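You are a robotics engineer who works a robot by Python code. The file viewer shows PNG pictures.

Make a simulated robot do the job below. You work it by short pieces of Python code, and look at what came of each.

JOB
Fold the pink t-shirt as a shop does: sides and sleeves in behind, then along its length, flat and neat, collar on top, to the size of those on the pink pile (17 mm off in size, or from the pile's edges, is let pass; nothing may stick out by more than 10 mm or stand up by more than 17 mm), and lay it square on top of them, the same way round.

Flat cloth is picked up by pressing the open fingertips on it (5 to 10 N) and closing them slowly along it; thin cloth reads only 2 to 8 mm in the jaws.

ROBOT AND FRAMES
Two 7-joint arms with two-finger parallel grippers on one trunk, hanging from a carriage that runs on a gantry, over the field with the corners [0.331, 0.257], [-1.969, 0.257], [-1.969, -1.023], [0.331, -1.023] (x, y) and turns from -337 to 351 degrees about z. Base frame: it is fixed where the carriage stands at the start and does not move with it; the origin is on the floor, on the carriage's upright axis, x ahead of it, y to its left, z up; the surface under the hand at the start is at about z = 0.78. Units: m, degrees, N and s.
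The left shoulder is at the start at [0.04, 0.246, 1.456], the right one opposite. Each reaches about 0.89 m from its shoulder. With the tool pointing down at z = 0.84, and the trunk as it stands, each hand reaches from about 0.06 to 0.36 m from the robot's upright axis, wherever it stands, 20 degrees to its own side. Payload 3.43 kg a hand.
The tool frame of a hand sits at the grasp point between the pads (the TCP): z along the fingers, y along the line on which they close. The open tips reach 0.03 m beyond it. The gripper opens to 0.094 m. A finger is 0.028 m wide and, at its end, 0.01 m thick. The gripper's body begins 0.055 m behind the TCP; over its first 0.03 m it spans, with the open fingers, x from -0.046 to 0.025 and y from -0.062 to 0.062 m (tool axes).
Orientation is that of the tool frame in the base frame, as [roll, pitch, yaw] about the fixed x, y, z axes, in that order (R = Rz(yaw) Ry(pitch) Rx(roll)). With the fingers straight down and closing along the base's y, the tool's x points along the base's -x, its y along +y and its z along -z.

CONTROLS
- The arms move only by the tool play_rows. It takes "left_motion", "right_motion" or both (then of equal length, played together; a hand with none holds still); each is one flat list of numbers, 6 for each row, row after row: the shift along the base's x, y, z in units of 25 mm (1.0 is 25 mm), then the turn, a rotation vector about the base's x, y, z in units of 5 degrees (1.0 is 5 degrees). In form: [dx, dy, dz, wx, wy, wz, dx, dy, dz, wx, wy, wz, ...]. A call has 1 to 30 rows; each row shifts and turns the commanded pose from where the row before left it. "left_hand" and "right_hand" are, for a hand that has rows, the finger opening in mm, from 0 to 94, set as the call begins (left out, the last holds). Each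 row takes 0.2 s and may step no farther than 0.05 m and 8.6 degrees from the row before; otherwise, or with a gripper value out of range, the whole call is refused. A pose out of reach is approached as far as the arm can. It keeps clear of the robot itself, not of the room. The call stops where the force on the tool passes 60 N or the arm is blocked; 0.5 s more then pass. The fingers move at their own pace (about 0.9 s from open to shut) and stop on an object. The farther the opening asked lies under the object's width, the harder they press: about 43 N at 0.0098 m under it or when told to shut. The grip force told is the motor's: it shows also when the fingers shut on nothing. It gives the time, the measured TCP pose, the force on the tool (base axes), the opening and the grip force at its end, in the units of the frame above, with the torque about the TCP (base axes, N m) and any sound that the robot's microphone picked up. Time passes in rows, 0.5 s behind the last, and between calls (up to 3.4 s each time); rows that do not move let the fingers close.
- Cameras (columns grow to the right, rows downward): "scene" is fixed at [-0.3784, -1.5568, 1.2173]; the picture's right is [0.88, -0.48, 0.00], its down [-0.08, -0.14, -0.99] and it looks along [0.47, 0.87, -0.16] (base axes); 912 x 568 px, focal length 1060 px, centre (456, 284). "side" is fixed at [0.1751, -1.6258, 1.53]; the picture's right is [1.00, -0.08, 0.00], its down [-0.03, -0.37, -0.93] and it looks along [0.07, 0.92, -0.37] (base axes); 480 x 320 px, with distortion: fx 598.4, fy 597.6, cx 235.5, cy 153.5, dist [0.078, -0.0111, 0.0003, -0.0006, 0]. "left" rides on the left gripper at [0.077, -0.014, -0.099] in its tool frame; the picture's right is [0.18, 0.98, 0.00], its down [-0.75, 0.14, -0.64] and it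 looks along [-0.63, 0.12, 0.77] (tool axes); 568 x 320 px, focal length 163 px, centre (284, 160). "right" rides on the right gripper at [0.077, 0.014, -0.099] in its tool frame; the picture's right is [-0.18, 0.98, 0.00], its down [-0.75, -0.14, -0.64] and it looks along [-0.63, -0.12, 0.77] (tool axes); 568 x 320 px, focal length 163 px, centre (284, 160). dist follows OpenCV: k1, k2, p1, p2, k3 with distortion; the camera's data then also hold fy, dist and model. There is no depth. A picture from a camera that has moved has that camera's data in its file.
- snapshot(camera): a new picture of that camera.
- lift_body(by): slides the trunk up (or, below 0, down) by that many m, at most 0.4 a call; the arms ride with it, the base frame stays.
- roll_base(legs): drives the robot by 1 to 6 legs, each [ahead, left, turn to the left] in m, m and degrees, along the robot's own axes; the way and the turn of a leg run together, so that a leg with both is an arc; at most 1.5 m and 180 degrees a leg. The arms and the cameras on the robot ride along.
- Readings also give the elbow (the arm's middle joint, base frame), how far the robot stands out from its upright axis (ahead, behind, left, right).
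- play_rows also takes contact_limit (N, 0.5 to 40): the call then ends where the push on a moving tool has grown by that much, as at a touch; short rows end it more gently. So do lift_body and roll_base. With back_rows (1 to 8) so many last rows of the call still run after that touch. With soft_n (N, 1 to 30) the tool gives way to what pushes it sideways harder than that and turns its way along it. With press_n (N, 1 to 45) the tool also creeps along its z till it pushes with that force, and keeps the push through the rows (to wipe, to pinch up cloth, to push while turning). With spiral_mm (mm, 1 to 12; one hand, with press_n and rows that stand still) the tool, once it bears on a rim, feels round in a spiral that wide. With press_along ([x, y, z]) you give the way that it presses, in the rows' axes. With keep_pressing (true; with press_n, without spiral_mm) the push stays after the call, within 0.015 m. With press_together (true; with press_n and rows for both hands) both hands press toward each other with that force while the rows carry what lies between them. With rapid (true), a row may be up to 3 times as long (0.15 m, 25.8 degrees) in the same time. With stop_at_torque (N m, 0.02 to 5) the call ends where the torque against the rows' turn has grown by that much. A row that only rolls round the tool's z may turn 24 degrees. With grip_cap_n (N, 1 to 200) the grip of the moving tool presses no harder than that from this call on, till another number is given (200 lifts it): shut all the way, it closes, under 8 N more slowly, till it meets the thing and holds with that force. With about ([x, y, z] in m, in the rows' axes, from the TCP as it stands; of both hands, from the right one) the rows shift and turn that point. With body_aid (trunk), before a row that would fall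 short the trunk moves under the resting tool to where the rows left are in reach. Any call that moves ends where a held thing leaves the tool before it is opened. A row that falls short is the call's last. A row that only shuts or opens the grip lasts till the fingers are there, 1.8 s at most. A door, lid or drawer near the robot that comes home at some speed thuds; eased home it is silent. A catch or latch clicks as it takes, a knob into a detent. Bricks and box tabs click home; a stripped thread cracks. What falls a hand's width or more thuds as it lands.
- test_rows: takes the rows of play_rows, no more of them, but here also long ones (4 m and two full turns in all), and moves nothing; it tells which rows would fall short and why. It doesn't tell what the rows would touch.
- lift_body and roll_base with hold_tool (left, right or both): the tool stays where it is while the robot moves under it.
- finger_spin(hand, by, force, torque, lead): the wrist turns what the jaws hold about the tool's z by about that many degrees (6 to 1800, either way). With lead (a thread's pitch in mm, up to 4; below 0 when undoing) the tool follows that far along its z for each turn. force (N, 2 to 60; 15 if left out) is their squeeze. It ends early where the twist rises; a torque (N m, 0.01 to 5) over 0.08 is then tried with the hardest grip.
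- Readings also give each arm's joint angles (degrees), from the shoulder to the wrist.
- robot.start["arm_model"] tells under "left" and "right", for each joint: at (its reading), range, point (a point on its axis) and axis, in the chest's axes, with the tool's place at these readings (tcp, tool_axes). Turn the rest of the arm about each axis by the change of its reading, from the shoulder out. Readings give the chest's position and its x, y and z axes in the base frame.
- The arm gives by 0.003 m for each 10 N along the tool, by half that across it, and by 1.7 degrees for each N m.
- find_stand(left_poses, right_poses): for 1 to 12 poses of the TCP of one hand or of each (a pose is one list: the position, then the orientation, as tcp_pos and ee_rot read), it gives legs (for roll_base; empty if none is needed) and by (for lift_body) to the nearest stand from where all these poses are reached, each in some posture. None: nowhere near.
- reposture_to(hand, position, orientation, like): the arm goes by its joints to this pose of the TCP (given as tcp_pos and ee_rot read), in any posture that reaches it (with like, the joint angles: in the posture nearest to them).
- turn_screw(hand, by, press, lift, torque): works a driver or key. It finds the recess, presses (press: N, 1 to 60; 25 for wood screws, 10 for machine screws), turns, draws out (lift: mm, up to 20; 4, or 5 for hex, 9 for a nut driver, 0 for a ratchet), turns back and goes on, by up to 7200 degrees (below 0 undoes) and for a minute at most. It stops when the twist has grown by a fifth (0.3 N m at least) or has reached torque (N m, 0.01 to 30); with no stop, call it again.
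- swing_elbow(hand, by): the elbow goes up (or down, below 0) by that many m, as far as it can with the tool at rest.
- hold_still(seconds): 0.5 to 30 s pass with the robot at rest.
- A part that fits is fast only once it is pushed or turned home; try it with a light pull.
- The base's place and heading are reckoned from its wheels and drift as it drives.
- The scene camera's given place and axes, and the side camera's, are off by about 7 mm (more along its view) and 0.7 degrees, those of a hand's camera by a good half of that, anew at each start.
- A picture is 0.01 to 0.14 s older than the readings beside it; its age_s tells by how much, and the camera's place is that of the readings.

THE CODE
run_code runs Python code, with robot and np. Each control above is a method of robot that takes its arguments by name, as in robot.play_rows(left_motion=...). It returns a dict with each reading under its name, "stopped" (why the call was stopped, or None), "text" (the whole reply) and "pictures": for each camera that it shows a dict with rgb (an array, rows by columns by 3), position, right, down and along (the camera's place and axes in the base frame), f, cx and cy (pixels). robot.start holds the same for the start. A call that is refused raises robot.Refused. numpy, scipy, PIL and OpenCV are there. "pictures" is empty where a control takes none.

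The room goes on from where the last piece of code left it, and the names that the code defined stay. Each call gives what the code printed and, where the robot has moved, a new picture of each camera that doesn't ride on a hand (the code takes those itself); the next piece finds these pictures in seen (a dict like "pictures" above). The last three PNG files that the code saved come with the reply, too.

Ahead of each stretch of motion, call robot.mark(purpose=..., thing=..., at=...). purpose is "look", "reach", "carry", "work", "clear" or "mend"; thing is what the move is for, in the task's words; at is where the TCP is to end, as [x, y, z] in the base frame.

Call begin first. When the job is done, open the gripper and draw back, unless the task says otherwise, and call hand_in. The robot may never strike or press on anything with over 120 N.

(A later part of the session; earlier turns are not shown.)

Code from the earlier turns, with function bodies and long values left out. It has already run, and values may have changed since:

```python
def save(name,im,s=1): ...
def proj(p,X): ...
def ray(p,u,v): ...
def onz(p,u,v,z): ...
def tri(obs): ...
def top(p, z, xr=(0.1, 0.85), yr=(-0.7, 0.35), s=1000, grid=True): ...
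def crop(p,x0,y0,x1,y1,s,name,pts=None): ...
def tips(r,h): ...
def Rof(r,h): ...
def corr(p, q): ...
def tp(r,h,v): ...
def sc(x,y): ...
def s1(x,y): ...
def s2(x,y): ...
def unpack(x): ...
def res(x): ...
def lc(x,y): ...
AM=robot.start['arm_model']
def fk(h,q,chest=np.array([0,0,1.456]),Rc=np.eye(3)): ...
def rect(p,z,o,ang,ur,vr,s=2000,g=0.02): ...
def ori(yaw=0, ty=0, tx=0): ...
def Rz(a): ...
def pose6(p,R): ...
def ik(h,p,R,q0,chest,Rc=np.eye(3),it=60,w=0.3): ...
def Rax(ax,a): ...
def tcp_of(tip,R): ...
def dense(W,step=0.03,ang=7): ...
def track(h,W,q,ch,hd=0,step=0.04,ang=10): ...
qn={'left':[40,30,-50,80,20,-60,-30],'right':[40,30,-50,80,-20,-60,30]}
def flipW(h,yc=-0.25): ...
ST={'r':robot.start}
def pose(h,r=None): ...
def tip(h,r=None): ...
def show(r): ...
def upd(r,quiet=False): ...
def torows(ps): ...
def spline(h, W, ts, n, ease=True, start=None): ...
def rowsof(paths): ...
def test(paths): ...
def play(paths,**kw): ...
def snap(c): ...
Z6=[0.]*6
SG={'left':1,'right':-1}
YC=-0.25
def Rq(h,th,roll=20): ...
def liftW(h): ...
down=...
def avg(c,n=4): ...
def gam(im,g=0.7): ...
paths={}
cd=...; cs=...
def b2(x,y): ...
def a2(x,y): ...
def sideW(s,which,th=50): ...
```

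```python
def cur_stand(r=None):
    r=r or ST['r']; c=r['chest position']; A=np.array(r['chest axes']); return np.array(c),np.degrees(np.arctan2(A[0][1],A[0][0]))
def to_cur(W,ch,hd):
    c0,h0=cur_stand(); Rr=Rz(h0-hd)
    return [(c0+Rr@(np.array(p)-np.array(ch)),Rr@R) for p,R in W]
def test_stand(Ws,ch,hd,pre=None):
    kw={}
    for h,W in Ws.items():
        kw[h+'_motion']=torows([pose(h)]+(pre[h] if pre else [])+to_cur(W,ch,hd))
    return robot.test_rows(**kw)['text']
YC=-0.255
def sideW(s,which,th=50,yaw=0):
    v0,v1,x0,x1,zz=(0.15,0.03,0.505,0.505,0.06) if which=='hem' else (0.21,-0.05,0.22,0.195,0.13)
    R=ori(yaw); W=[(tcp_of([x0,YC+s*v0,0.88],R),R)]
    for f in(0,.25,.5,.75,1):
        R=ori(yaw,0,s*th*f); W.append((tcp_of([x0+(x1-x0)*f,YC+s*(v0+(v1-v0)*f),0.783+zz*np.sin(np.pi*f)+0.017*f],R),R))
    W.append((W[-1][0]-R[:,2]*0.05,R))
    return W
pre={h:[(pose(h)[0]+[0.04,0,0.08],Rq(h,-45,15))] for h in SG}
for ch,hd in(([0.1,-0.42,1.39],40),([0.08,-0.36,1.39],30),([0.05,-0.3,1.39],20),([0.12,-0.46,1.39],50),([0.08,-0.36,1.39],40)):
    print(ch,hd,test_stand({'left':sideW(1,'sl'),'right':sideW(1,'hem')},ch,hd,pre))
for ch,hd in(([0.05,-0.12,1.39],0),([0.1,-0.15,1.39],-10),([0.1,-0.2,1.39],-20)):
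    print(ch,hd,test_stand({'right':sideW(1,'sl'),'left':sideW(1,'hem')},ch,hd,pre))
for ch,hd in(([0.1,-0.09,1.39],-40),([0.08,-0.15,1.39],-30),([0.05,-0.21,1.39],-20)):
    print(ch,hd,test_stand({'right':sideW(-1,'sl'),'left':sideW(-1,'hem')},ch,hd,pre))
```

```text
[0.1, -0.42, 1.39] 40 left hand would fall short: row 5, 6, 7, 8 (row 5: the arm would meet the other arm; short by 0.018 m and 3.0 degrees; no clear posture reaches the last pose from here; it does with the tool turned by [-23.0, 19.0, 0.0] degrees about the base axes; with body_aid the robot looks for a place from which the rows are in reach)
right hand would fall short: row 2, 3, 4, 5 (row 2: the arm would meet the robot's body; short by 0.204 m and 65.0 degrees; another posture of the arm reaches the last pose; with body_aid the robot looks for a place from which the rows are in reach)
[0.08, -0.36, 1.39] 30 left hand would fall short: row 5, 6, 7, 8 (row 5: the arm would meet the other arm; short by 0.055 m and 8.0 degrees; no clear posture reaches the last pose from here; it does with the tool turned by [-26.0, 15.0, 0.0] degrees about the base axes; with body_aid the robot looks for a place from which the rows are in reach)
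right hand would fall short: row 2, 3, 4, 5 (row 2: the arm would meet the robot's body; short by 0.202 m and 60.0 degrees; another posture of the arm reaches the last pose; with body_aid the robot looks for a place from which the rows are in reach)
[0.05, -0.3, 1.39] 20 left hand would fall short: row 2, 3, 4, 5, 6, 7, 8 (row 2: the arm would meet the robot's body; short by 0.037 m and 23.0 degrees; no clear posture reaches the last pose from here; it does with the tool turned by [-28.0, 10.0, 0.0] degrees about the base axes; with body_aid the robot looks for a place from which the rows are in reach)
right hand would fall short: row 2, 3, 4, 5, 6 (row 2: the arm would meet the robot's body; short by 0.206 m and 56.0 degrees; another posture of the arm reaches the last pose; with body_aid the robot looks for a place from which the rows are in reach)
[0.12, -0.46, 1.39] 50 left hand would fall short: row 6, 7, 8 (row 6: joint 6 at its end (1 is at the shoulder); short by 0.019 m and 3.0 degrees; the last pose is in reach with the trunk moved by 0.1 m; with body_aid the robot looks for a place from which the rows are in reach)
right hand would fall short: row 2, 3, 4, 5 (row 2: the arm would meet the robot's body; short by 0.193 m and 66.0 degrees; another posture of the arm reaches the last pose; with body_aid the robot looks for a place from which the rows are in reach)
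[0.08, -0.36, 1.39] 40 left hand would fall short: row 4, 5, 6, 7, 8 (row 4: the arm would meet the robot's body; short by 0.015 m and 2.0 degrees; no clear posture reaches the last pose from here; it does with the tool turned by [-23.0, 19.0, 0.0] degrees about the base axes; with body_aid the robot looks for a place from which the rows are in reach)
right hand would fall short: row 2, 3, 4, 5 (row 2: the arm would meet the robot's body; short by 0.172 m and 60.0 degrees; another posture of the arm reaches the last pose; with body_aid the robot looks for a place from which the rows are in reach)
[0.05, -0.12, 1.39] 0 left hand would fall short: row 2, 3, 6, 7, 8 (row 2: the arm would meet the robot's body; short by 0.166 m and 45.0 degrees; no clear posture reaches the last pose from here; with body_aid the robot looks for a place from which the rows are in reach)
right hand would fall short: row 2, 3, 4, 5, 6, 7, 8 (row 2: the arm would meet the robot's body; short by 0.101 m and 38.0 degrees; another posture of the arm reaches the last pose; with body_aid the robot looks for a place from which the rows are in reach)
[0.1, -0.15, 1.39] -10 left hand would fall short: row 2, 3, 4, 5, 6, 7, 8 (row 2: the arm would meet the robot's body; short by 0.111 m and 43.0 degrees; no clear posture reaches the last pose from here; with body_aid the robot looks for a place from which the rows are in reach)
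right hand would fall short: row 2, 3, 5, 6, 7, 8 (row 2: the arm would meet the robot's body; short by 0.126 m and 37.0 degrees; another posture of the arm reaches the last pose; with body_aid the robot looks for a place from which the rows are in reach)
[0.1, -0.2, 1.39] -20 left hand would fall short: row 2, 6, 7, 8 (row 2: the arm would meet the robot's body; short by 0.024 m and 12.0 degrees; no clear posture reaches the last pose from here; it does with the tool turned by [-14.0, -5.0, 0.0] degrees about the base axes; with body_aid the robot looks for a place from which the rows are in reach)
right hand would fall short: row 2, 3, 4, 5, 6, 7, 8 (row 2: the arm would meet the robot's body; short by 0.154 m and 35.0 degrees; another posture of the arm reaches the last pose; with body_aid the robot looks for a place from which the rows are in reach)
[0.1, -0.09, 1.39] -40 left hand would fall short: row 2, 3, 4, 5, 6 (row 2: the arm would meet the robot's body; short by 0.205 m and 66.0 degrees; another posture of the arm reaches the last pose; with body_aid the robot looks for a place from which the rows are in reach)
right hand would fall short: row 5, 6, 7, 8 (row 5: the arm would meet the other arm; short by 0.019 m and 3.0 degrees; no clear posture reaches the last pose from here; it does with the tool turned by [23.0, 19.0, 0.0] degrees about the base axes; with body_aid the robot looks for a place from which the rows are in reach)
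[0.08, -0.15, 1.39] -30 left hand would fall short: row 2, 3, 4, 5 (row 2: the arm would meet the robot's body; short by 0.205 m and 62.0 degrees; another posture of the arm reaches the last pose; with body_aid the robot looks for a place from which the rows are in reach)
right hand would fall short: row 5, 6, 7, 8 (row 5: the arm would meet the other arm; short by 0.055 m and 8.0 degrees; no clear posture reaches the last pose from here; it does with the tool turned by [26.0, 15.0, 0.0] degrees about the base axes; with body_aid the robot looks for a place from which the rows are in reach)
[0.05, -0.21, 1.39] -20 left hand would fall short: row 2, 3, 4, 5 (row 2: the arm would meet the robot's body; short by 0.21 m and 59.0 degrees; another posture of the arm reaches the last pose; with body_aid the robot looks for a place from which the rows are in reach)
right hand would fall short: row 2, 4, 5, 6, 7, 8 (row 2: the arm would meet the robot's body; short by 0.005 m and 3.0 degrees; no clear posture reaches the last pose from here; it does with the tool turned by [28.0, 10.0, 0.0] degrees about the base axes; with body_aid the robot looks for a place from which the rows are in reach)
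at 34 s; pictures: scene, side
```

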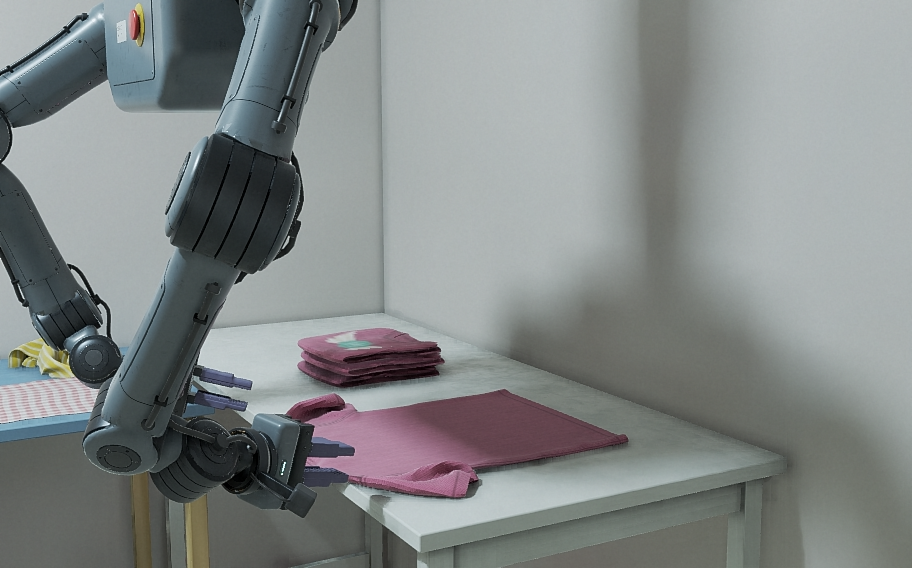

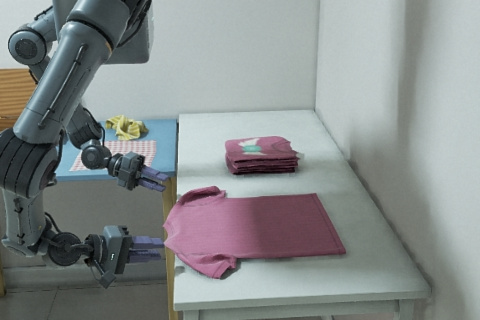

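```python
def emu(h,W,q,ch,hd=0,w=0.0,step=0.02,ang=5):
    rg=np.array(AM[h]['range']); res=[]; q=np.array(q,float)
    for p,R in dense(W,step,ang):
        q,e,Pj=ik(h,p,R,q,np.array(ch,float),Rz(hd),it=11 if w else 3,w=w); res.append((q,e,np.min(np.minimum(q-rg[:,0],rg[:,1]-q)),Pj))
    return res
ch=[0,-0.2388,1.391]
hist={'left':([29.4, 1.1, -11.0, 48.7, -27.9, -75.9, -35.3],[5.1, -5.1, 6.2, 127.8, -48.4, -58.5, -54.1],[-59.0, -4.8, 2.7, 105.2, -25.0, 11.8, -98.7]),
'right':([68.3, 7.8, -118.7, 50.4, -52.2, 1.6, 80.3],[98.0, 62.2, -122.3, 129.6, 5.4, -43.9, 10.0],[-3.6, 45.7, -103.7, 99.5, 71.9, -5.5, -47.7])}
for h in SG:
    for w in(0,0.05):
        r=emu(h,down[h],hist[h][1],ch,w=w); print(h,w,r[-1][0].round(),hist[h][2])
def yawfor(h,s):
    return 0 if ((h=='left')==(s==1)) else 180
for ch,hd in(([0.1,-0.42,1.39],40),([0.12,-0.46,1.39],50),([0.1,-0.5,1.39],50),([0.12,-0.5,1.42],55),([0.1,-0.5,1.42],45)):
    Ws={'left':sideW(1,'sl',25),'right':sideW(1,'hem',50,180)}
    print(ch,hd,test_stand(Ws,ch,hd,pre))
    for h in SG:
        r=emu(h,[pose(h)]+pre[h]+to_cur(Ws[h],ch,hd),ST['r'][h+'_joint angles'],cur_stand()[0])
        el=[np.array(ch)+Rz(hd)@(a[3][3]-cur_stand()[0]) for a in r]
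        print('  ',h,r[-1][0].round(),round(max(a[1] for a in r),3),'elbow max x',np.max(np.array(el)[15:,0]).round(2),el[-1].round(2))
```

```text
left 0 [ -58.   -8.    6.  105.  -30.   11. -101.] [-59.0, -4.8, 2.7, 105.2, -25.0, 11.8, -98.7]
left 0.05 [-58.  11. -12. 106.  -4.  14. -87.] [-59.0, -4.8, 2.7, 105.2, -25.0, 11.8, -98.7]
right 0 [  11.   41. -125.   97.   84.  -15.  -43.] [-3.6, 45.7, -103.7, 99.5, 71.9, -5.5, -47.7]
right 0.05 [  -3.   46. -105.  100.   72.   -6.  -48.] [-3.6, 45.7, -103.7, 99.5, 71.9, -5.5, -47.7]
[0.1, -0.42, 1.39] 40 every row is in reach
   left [-46. -23. -49. 100.  82. -18. -85.] 0.329 elbow max x 0.13 [-0.08 -0.45  1.16]
   right [ 12.  53. -63. 101.  -7. -10. -51.] 0.042 elbow max x 0.53 [ 0.5  -0.74  1.17]
[0.12, -0.46, 1.39] 50 left hand would fall short: row 5 (row 5: the arm would meet the robot's body; short by 0.044 m and 3.0 degrees; another posture of the arm reaches the last pose; with body_aid the robot looks for a place from which the rows are in reach)
   left [  35.    9. -126.  110.   46. -113.   27.] 0.284 elbow max x 0.05 [ 0.05 -0.11  1.1 ]
   right [ 11.  56. -70. 105.   7. -15. -47.] 0.029 elbow max x 0.58 [ 0.57 -0.72  1.18]
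[0.1, -0.5, 1.39] 50 left hand would fall short: row 5, 6 (row 5: the arm would meet the robot's body; short by 0.05 m and 4.0 degrees; another posture of the arm reaches the last pose; with body_aid the robot looks for a place from which the rows are in reach)
   left [  37.   12. -124.  109.   53. -111.   16.] 0.129 elbow max x 0.03 [ 0.02 -0.14  1.11]
   right [ 23.  53. -77. 100.   5. -15. -41.] 0.037 elbow max x 0.58 [ 0.57 -0.72  1.18]
[0.12, -0.5, 1.42] 55 every row is in reach
   left [  37.    9. -130.  103.   66. -107.    6.] 0.129 elbow max x 0.06 [ 0.03 -0.16  1.14]
   right [  7.  51. -64.  98.   7. -14. -48.] 0.001 elbow max x 0.58 [ 0.57 -0.72  1.19]
[0.1, -0.5, 1.42] 45 right hand would fall short: row 3 (row 3: the arm is stretched; short by 0.018 m and 0.0 degrees; another posture of the arm reaches the last pose; with body_aid the robot looks for a place from which the rows are in reach)
   left [  33.   14. -122.  105.   54. -107.   17.] 0.129 elbow max x 0.03 [ 0.03 -0.14  1.13]
   right [ 71. -22. 145.  85.  57. -58.  51.] 1.703 elbow max x 0.48 [ 0.43 -0.36  1.29]
at 34 s; pictures: scene, side
```

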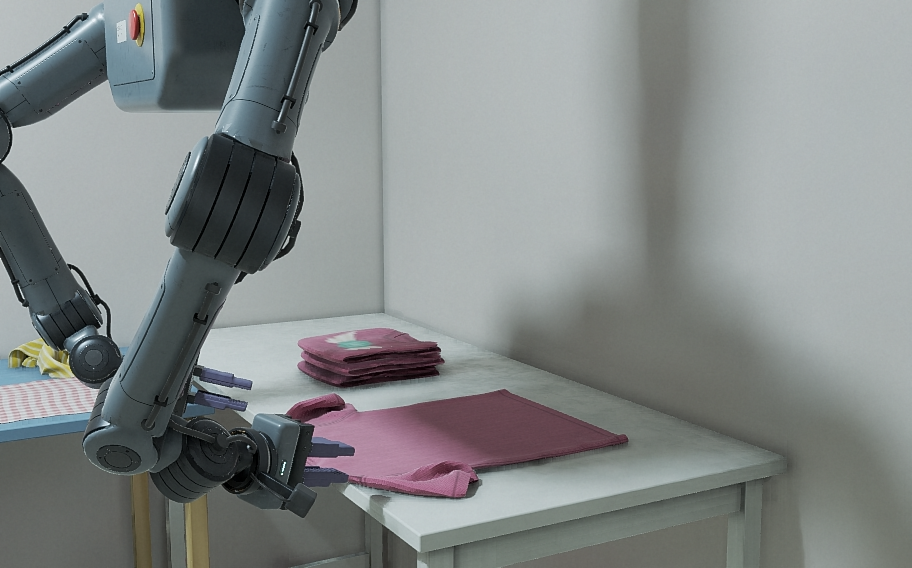

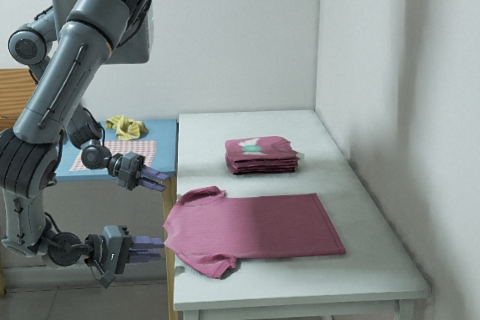

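```python
def leg_to(x,y,hd):
    c,h0=cur_stand(); d=(Rz(-h0)@np.array([x-c[0],y-c[1],0]))[:2]; th=np.radians(hd-h0)
    if abs(th)>1e-3:
        V=np.array([[np.sin(th),-(1-np.cos(th))],[1-np.cos(th),np.sin(th)]])/th; d=np.linalg.solve(V,d)
    return [float(d[0]),float(d[1]),float(hd-h0)]
chA,hdA=[0.1,-0.42,1.391],40
tg={'left':(np.array([0.205,-0.05,0.89]),ori(0)),'right':(np.array([0.503,-0.108,0.87]),ori(180))}
paths={}
for h in SG:
    e=to_cur([tg[h]],chA,hdA)[0]
    paths[h]=spline(h,[(tip(h)+[0.05,0,0.06],Rq(h,-48,15)),e],[0.33,1],20)
if test(paths):
    robot.mark(purpose='reach',thing='pink t-shirt, left sleeve and hem corner',at=[0.205,-0.05,0.92])
    play(paths,left_hand=50,right_hand=34)
    PA={c:snap(c) for c in('left','right')}
    upd(robot.roll_base(legs=[leg_to(chA[0],chA[1],hdA)]))
    cl,cr=avg('left'),avg('right')
    save('a.png',gam(np.vstack([np.hstack([PA['left']['rgb'],PA['right']['rgb']]),np.hstack([cl['rgb'],cr['rgb']])])),1.6)
    save('b.png',gam(np.hstack([top(c,0.784,xr=(0.05,0.6),yr=(-0.55,0.05),s=1500) for c in(cl,cr)])))
```

```text
every row is in reach
t 41.3 stopped None base [-0.002, -0.2391, -0.0] [0.0001, -0.2385, 1.3908]
left tip [ 0.3179 -0.0223  0.8896] rot [179.7, 0.1, 140.2] F [-0.1, -0.1, -0.6] w 0.05 0.1 q [-15.0, 14.0, -19.9, 120.9, 32.5, -103.7, -48.6] elb [-0.018, 0.079, 1.063]
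right tip [ 0.5101 -0.257   0.8689] rot [179.9, 0.2, -40.1] F [-0.4, 0.8, 0.5] w 0.0338 0.0 q [63.9, 4.0, -87.4, 55.0, -74.9, -21.3, -2.3] elb [0.346, -0.477, 1.242]
["left joints allow a turn about the tool's z of: [150.0, -10.0]", "right joints allow a turn about the tool's z of: [310.0, -210.0]"]
t 43.9 stopped None base [0.1016, -0.4261, 41.2] [0.1028, -0.4223, 1.3908]
left tip [ 0.1992 -0.0503  0.8895] rot [179.7, 0.1, -178.6] F [0.0, -0.6, 1.2] w 0.05 0.1 q [-15.0, 14.0, -19.9, 120.9, 32.5, -103.7, -48.6] elb [-0.12, -0.195, 1.063]
right tip [ 0.4985 -0.1003  0.8689] rot [179.9, 0.1, 1.1] F [-0.8, 0.9, -0.7] w 0.0338 0.1 q [63.8, 4.0, -87.4, 55.1, -74.9, -21.3, -2.2] elb [0.52, -0.373, 1.242]
at 44 s; pictures: scene, side, a.png, b.png
```

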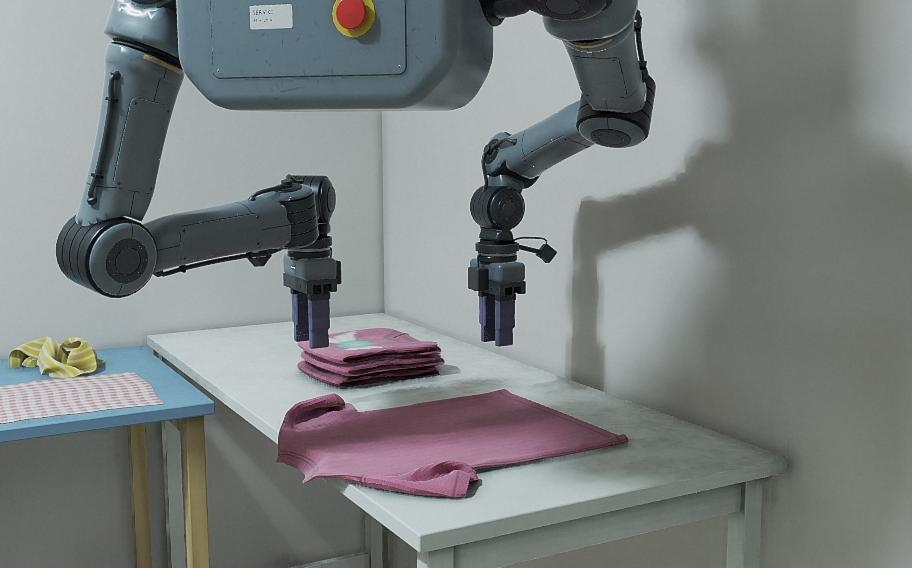

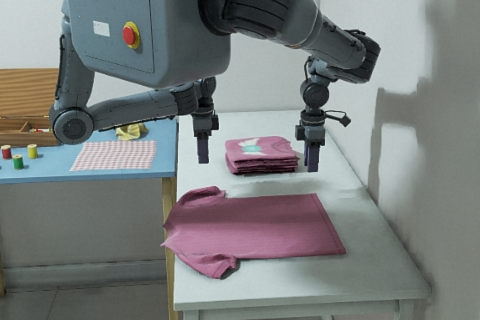

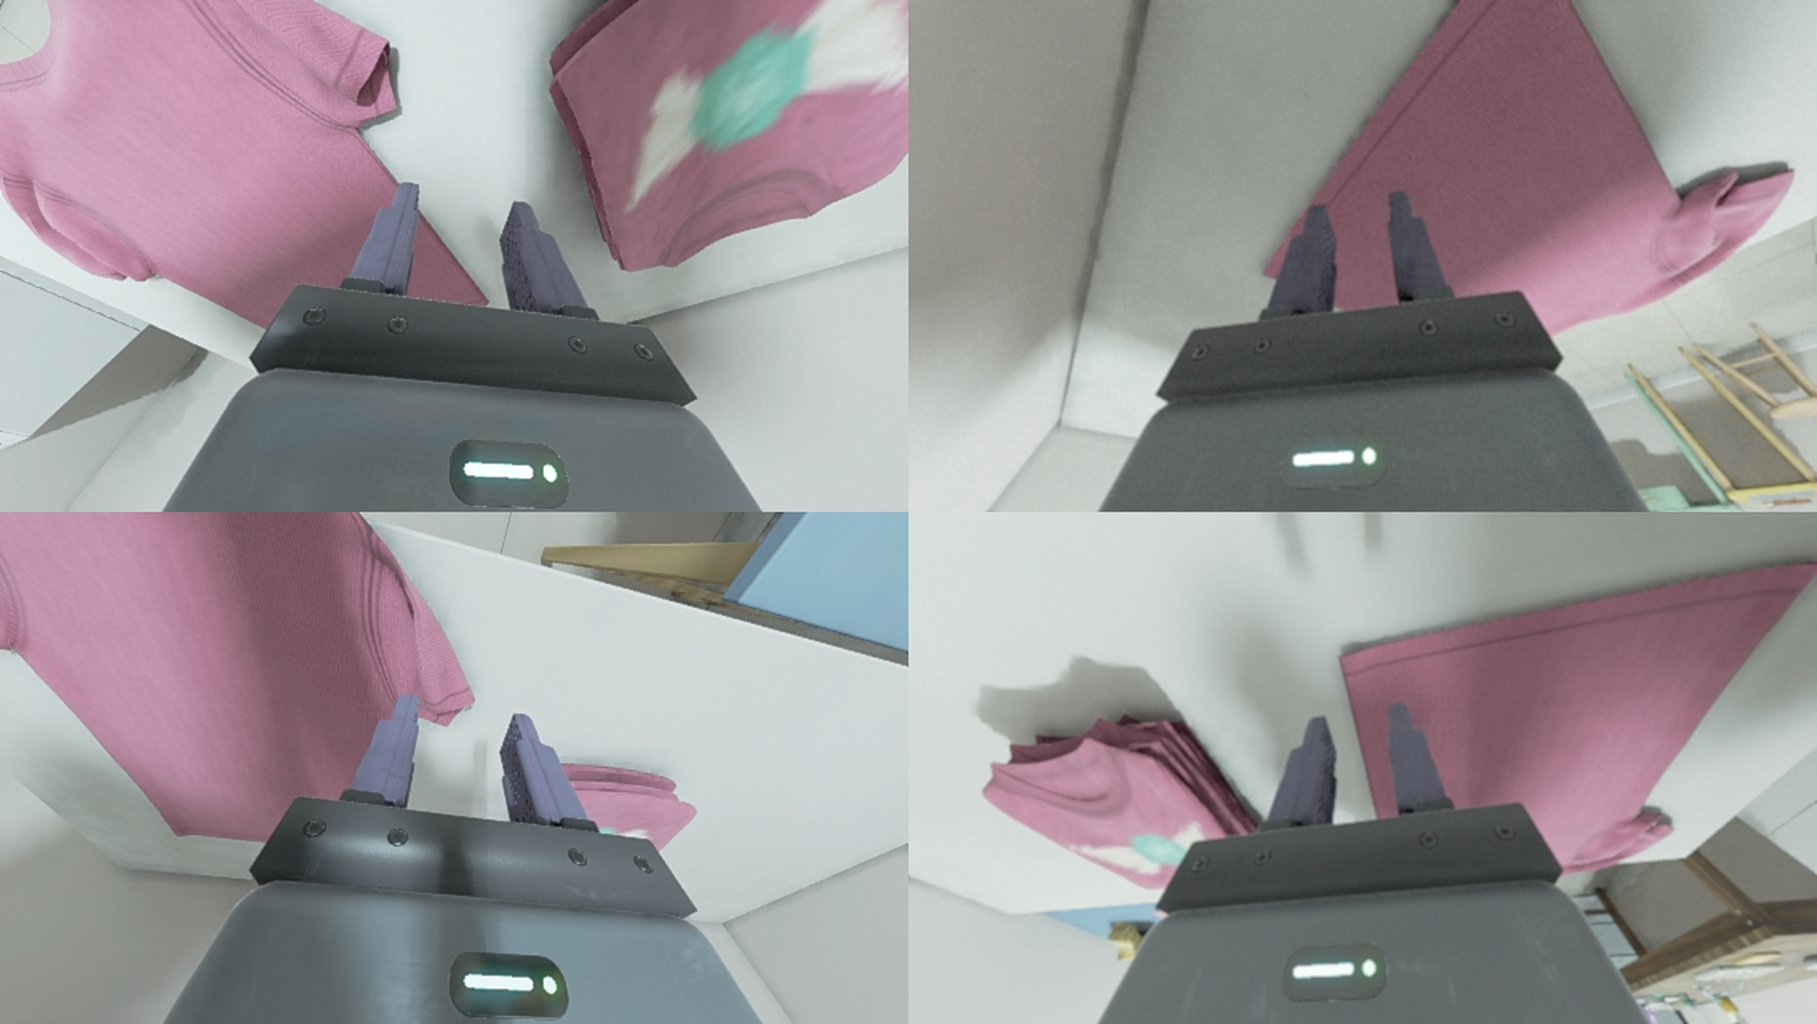

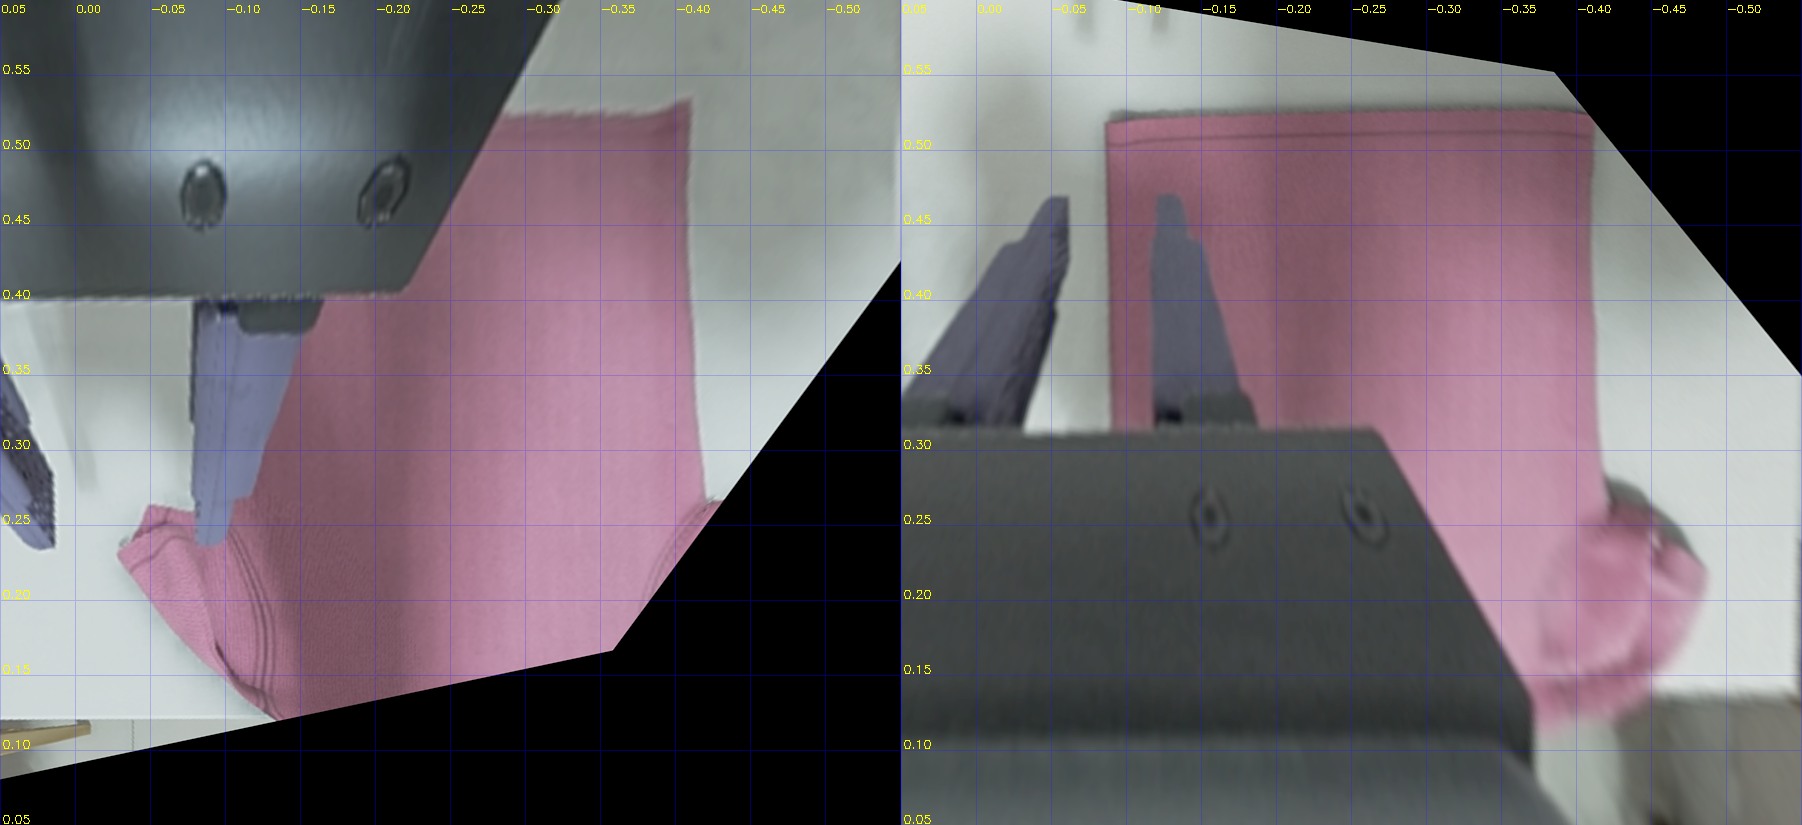

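```python
cs=avg('scene');cd=avg('side')
save('a.png',gam(np.hstack([crop(PA['left'],150,0,270,110,7,None),crop(cl,200,20,320,130+20,7,None)[140:]])))
save('b.png',gam(np.hstack([top(c,0.797,xr=(0.11,0.29),yr=(-0.16,0.0),s=5000) for c in(PA['left'],cl)])))
save('c.png',gam(crop(cs,265,380,375,450,12,None)))
```

```text
at 44 s; pictures: a.png, b.png, c.png
```

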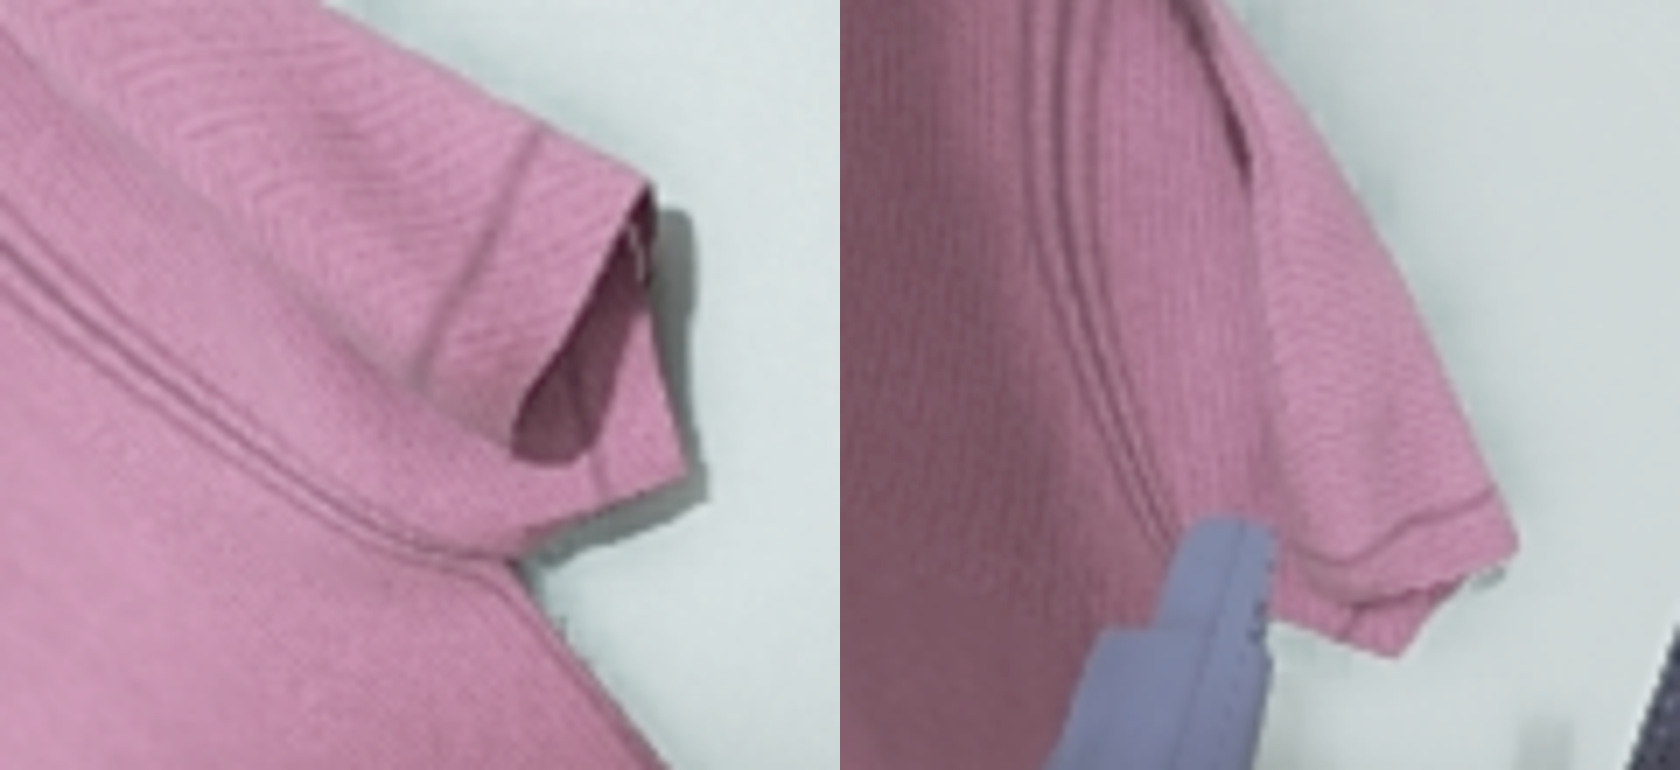

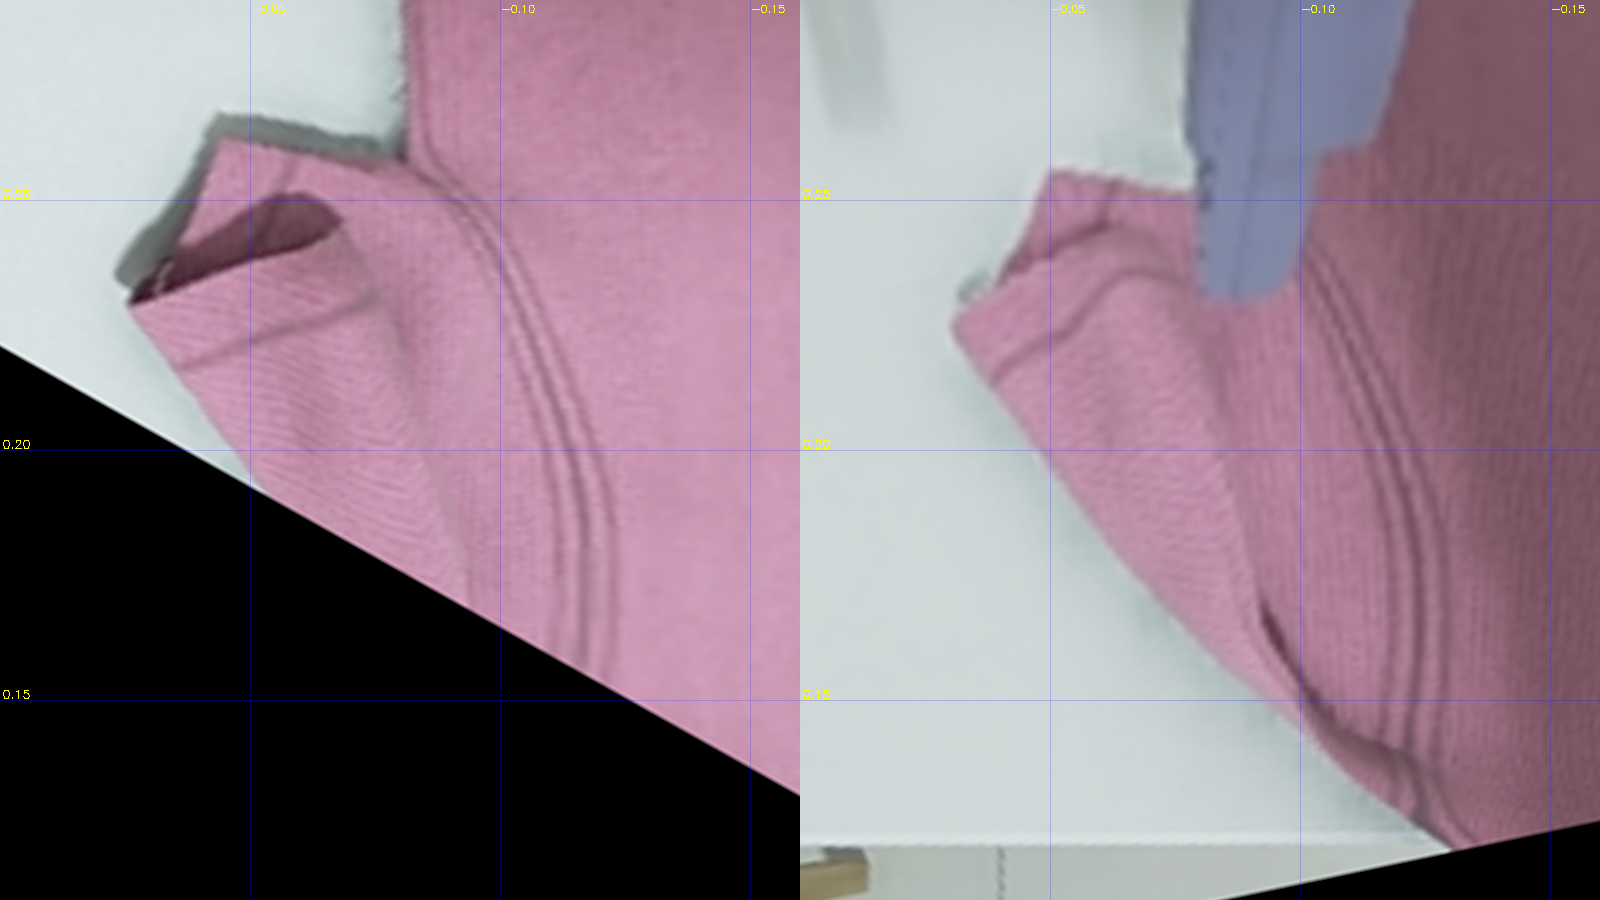

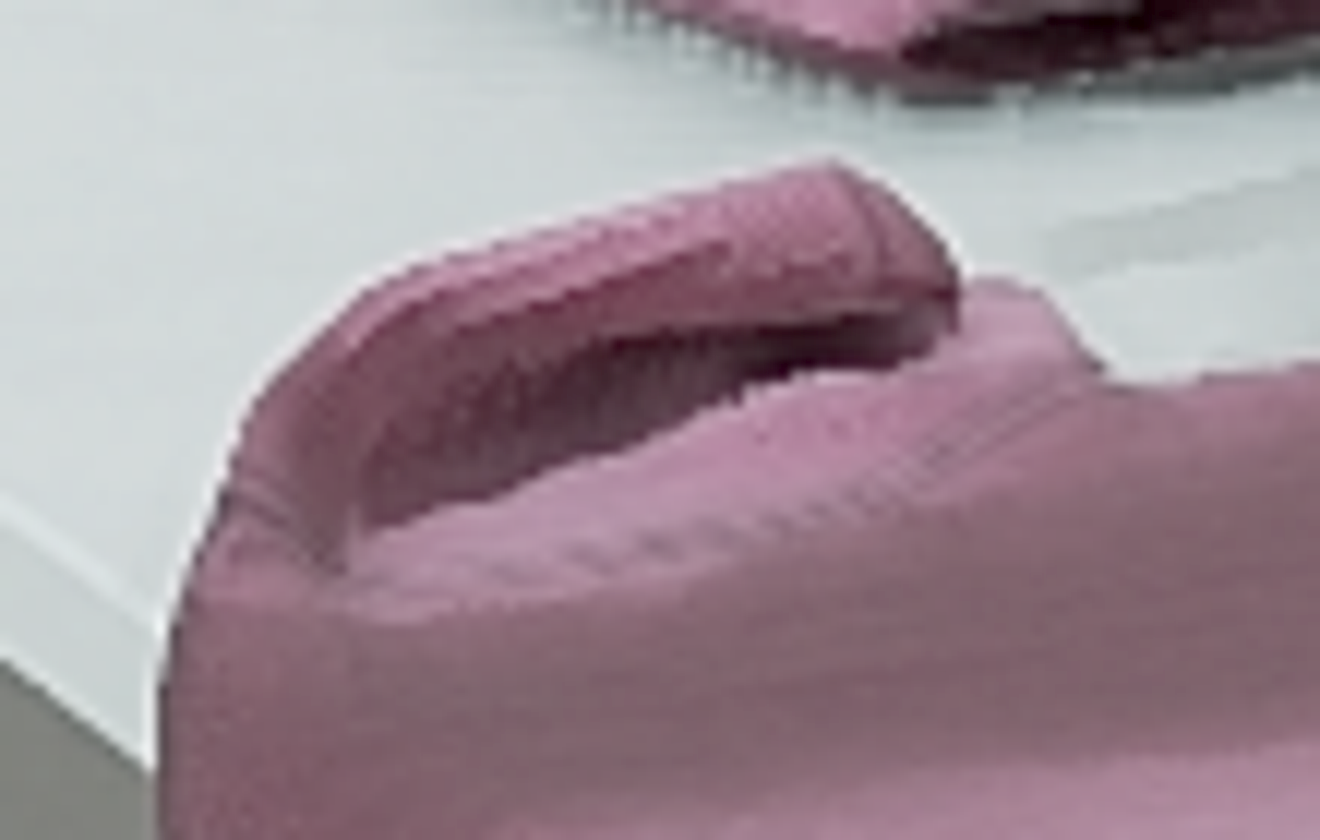

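```python
ZC=0.7825
for yw in(10,0):
    pl=spline('left',[(np.array([0.236,-0.108,0.815]),ori(yw*.6)),(np.array([0.236,-0.107,0.7885]),ori(yw))],[.65,1],7)
    pl+=spline('left',[(np.array([0.214,-0.066,0.787]),ori(yw)),(np.array([0.194,-0.028,0.787]),ori(yw))],[.5,1],9,start=pl[-1])[1:]
    pr=spline('right',[(np.array([0.500,-0.108,0.80]),ori(180)),(np.array([0.500,-0.108,0.7825]),ori(180))],[.7,1],7); pr+=[pr[-1]]*9
    paths={'left':pl,'right':pr}
    if test(paths): break
else: paths=None
if paths:
    robot.mark(purpose='work',thing='pink t-shirt, smooth the left sleeve',at=[float(v) for v in pl[-1][0]])
    play(paths,left_hand=34,right_hand=34)
    cl,cr=avg('left'),avg('right');cs=avg('scene');cd=avg('side')
    save('a.png',gam(np.hstack([crop(cl,180,20,390,200,4,None),crop(cr,180,20,390,200,4,None)])))
    save('b.png',gam(crop(cs,255,360,405,450,10,None)))
```

```text
every row is in reach
t 48.0 stopped None base [0.1018, -0.4263, 41.2] [0.103, -0.4223, 1.3908]
left tip [ 0.1945 -0.0286  0.7867] rot [-179.9, -0.1, -170.2] F [0.7, -1.2, -0.2] w 0.0338 0.0 q [-16.0, 0.7, -7.2, 103.1, 25.6, -86.9, -50.1] elb [-0.077, -0.253, 1.057]
right tip [ 0.5002 -0.1077  0.7831] rot [-179.9, -0.1, 0.0] F [-1.7, -0.4, 3.3] w 0.0338 0.0 q [57.5, -1.5, -92.1, 38.8, -63.0, -18.9, -12.3] elb [0.482, -0.363, 1.208]
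["left joints allow a turn about the tool's z of: [220.0, -280.0]", "right joints allow a turn about the tool's z of: [290.0, -200.0]"]
at 48 s; pictures: scene, side, a.png, b.png
```

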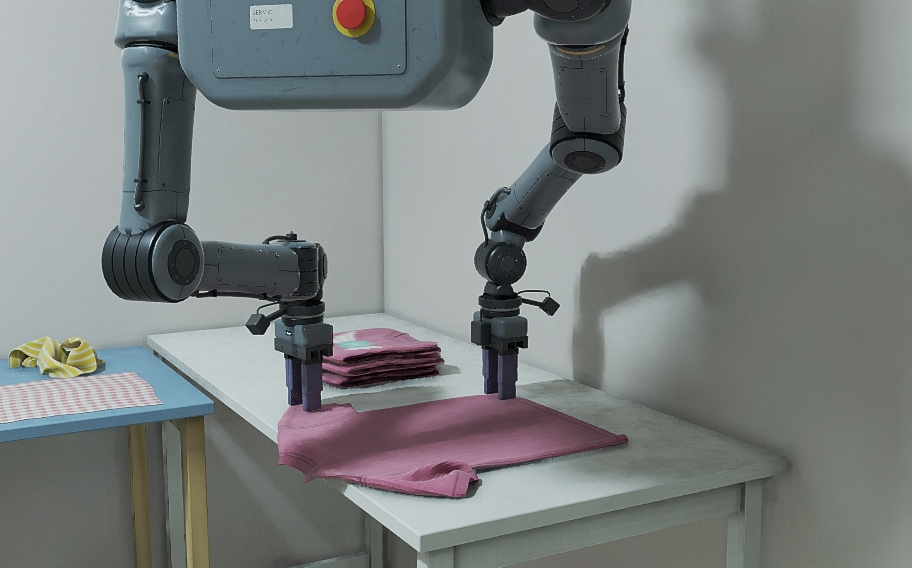

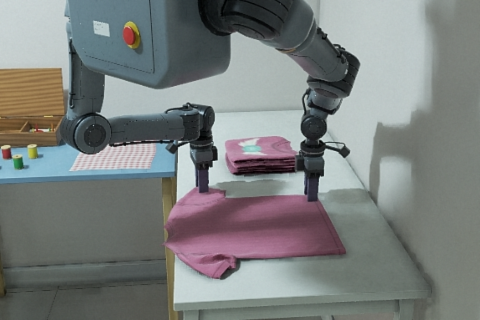

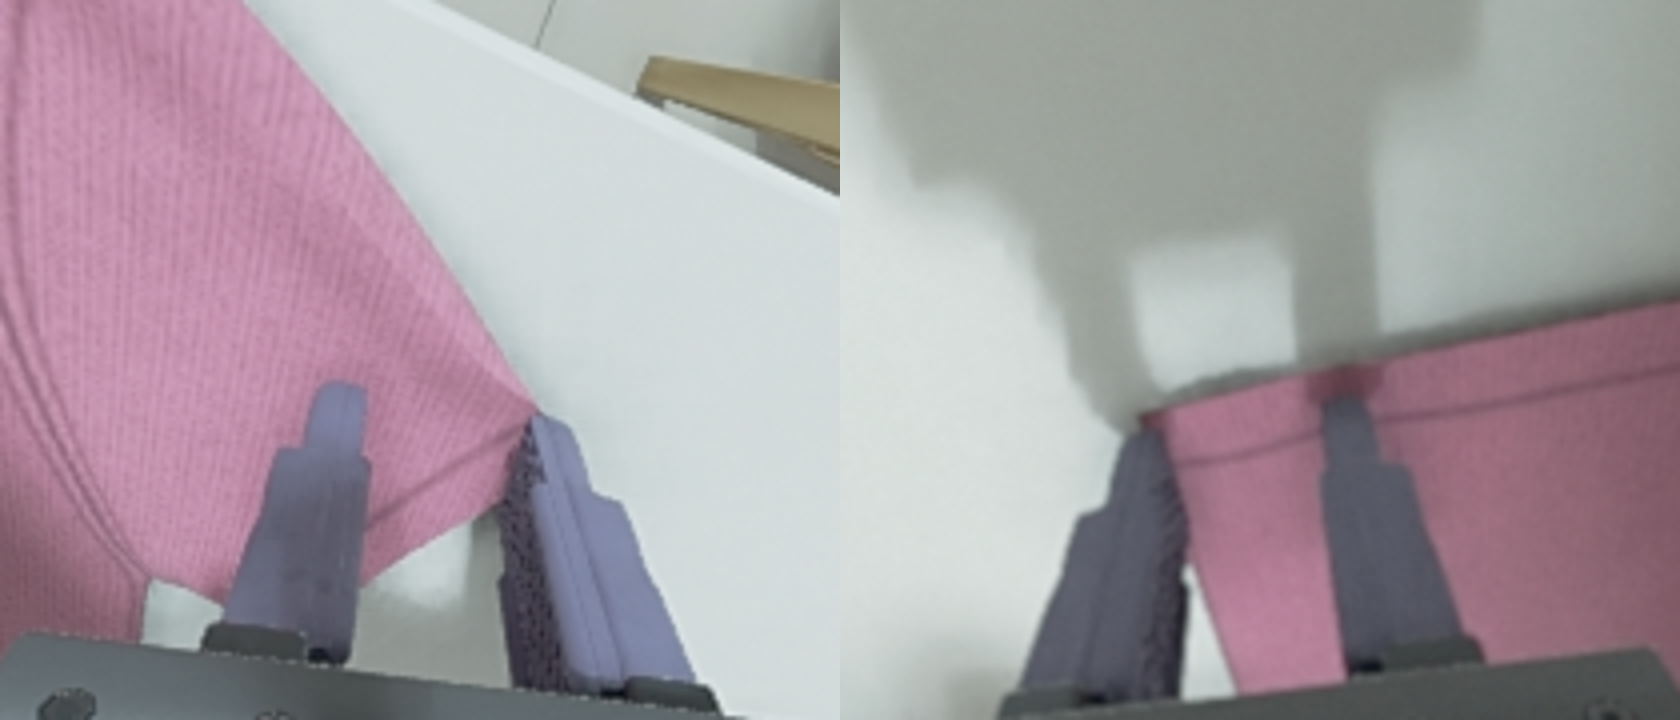

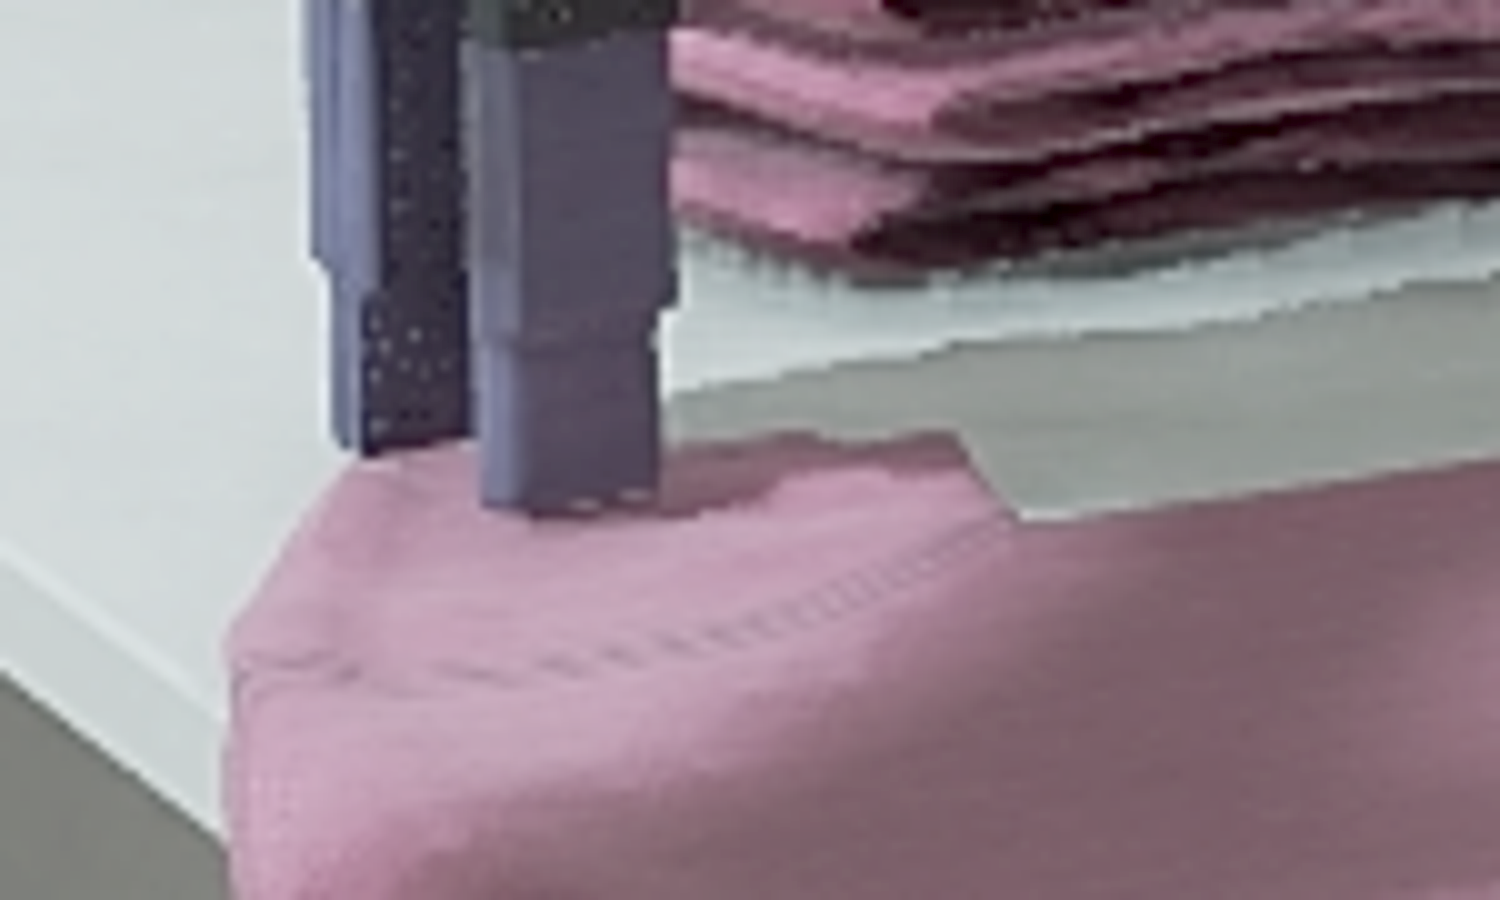

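```python
robot.mark(purpose='work',thing='pink t-shirt, pinch left sleeve and hem corner',at=[0.1925,-0.0245,0.812])
paths={'left':spline('left',[(np.array([0.1925,-0.0245,0.7808]),ori(10))],[1],2),'right':spline('right',[(np.array([0.500,-0.108,0.781]),ori(180))],[1],2)}
play(paths)
r=upd(robot.play_rows(left_motion=Z6*4,right_motion=Z6*4,left_hand=0,right_hand=0,press_n=7,grip_cap_n=7.5))
cl,cr=avg('left'),avg('right');cs=avg('scene');cd=avg('side')
save('a.png',gam(np.hstack([crop(cl,180,20,390,200,4,None),crop(cr,180,20,390,200,4,None)])))
save('b.png',gam(np.hstack([top(c,0.784,xr=(0.05,0.6),yr=(-0.55,0.05),s=1500) for c in(cl,cr)])))
save('c.png',gam(np.hstack([top(c,0.784,xr=(0.05,0.6),yr=(-0.55,0.05),s=1500) for c in(cs,cd)])))
```

```text
t 48.8 stopped None base [0.1018, -0.4263, 41.2] [0.1031, -0.4222, 1.391]
left tip [ 0.1932 -0.0246  0.7828] rot [-179.9, 0.0, -169.8] F [0.4, -2.1, 4.5] w 0.0338 0.1 q [-15.8, -0.1, -5.9, 102.2, 25.2, -86.2, -50.6] elb [-0.074, -0.255, 1.056]
right tip [ 0.5002 -0.1078  0.7827] rot [-180.0, -0.1, 0.0] F [-1.8, 1.0, 7.6] w 0.0338 0.0 q [57.5, -1.7, -92.1, 38.6, -62.9, -18.9, -12.4] elb [0.482, -0.362, 1.208]
["left joints allow a turn about the tool's z of: [260.0, -110.0]", "right joints allow a turn about the tool's z of: [290.0, -200.0]"]
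t 52.8 stopped None base [0.1018, -0.4263, 41.2] [0.1033, -0.4221, 1.3909]
left tip [ 0.1939 -0.0231  0.7826] rot [179.9, 0.5, -169.7] F [1.3, -2.0, 6.6] w 0.0031 18.9 q [-16.0, -0.5, -5.4, 102.3, 25.0, -85.6, -50.8] elb [-0.073, -0.257, 1.057]
right tip [ 0.5007 -0.1067  0.7827] rot [179.7, 0.0, -0.1] F [-1.4, -1.0, 8.4] w 0.0032 8.9 q [57.5, -2.5, -92.1, 37.0, -63.2, -18.5, -12.9] elb [0.478, -0.359, 1.209]
["left joints allow a turn about the tool's z of: [260.0, -110.0]", "right joints allow a turn about the tool's z of: [290.0, -200.0]"]
at 53 s; pictures: scene, side, a.png, b.png, c.png
```

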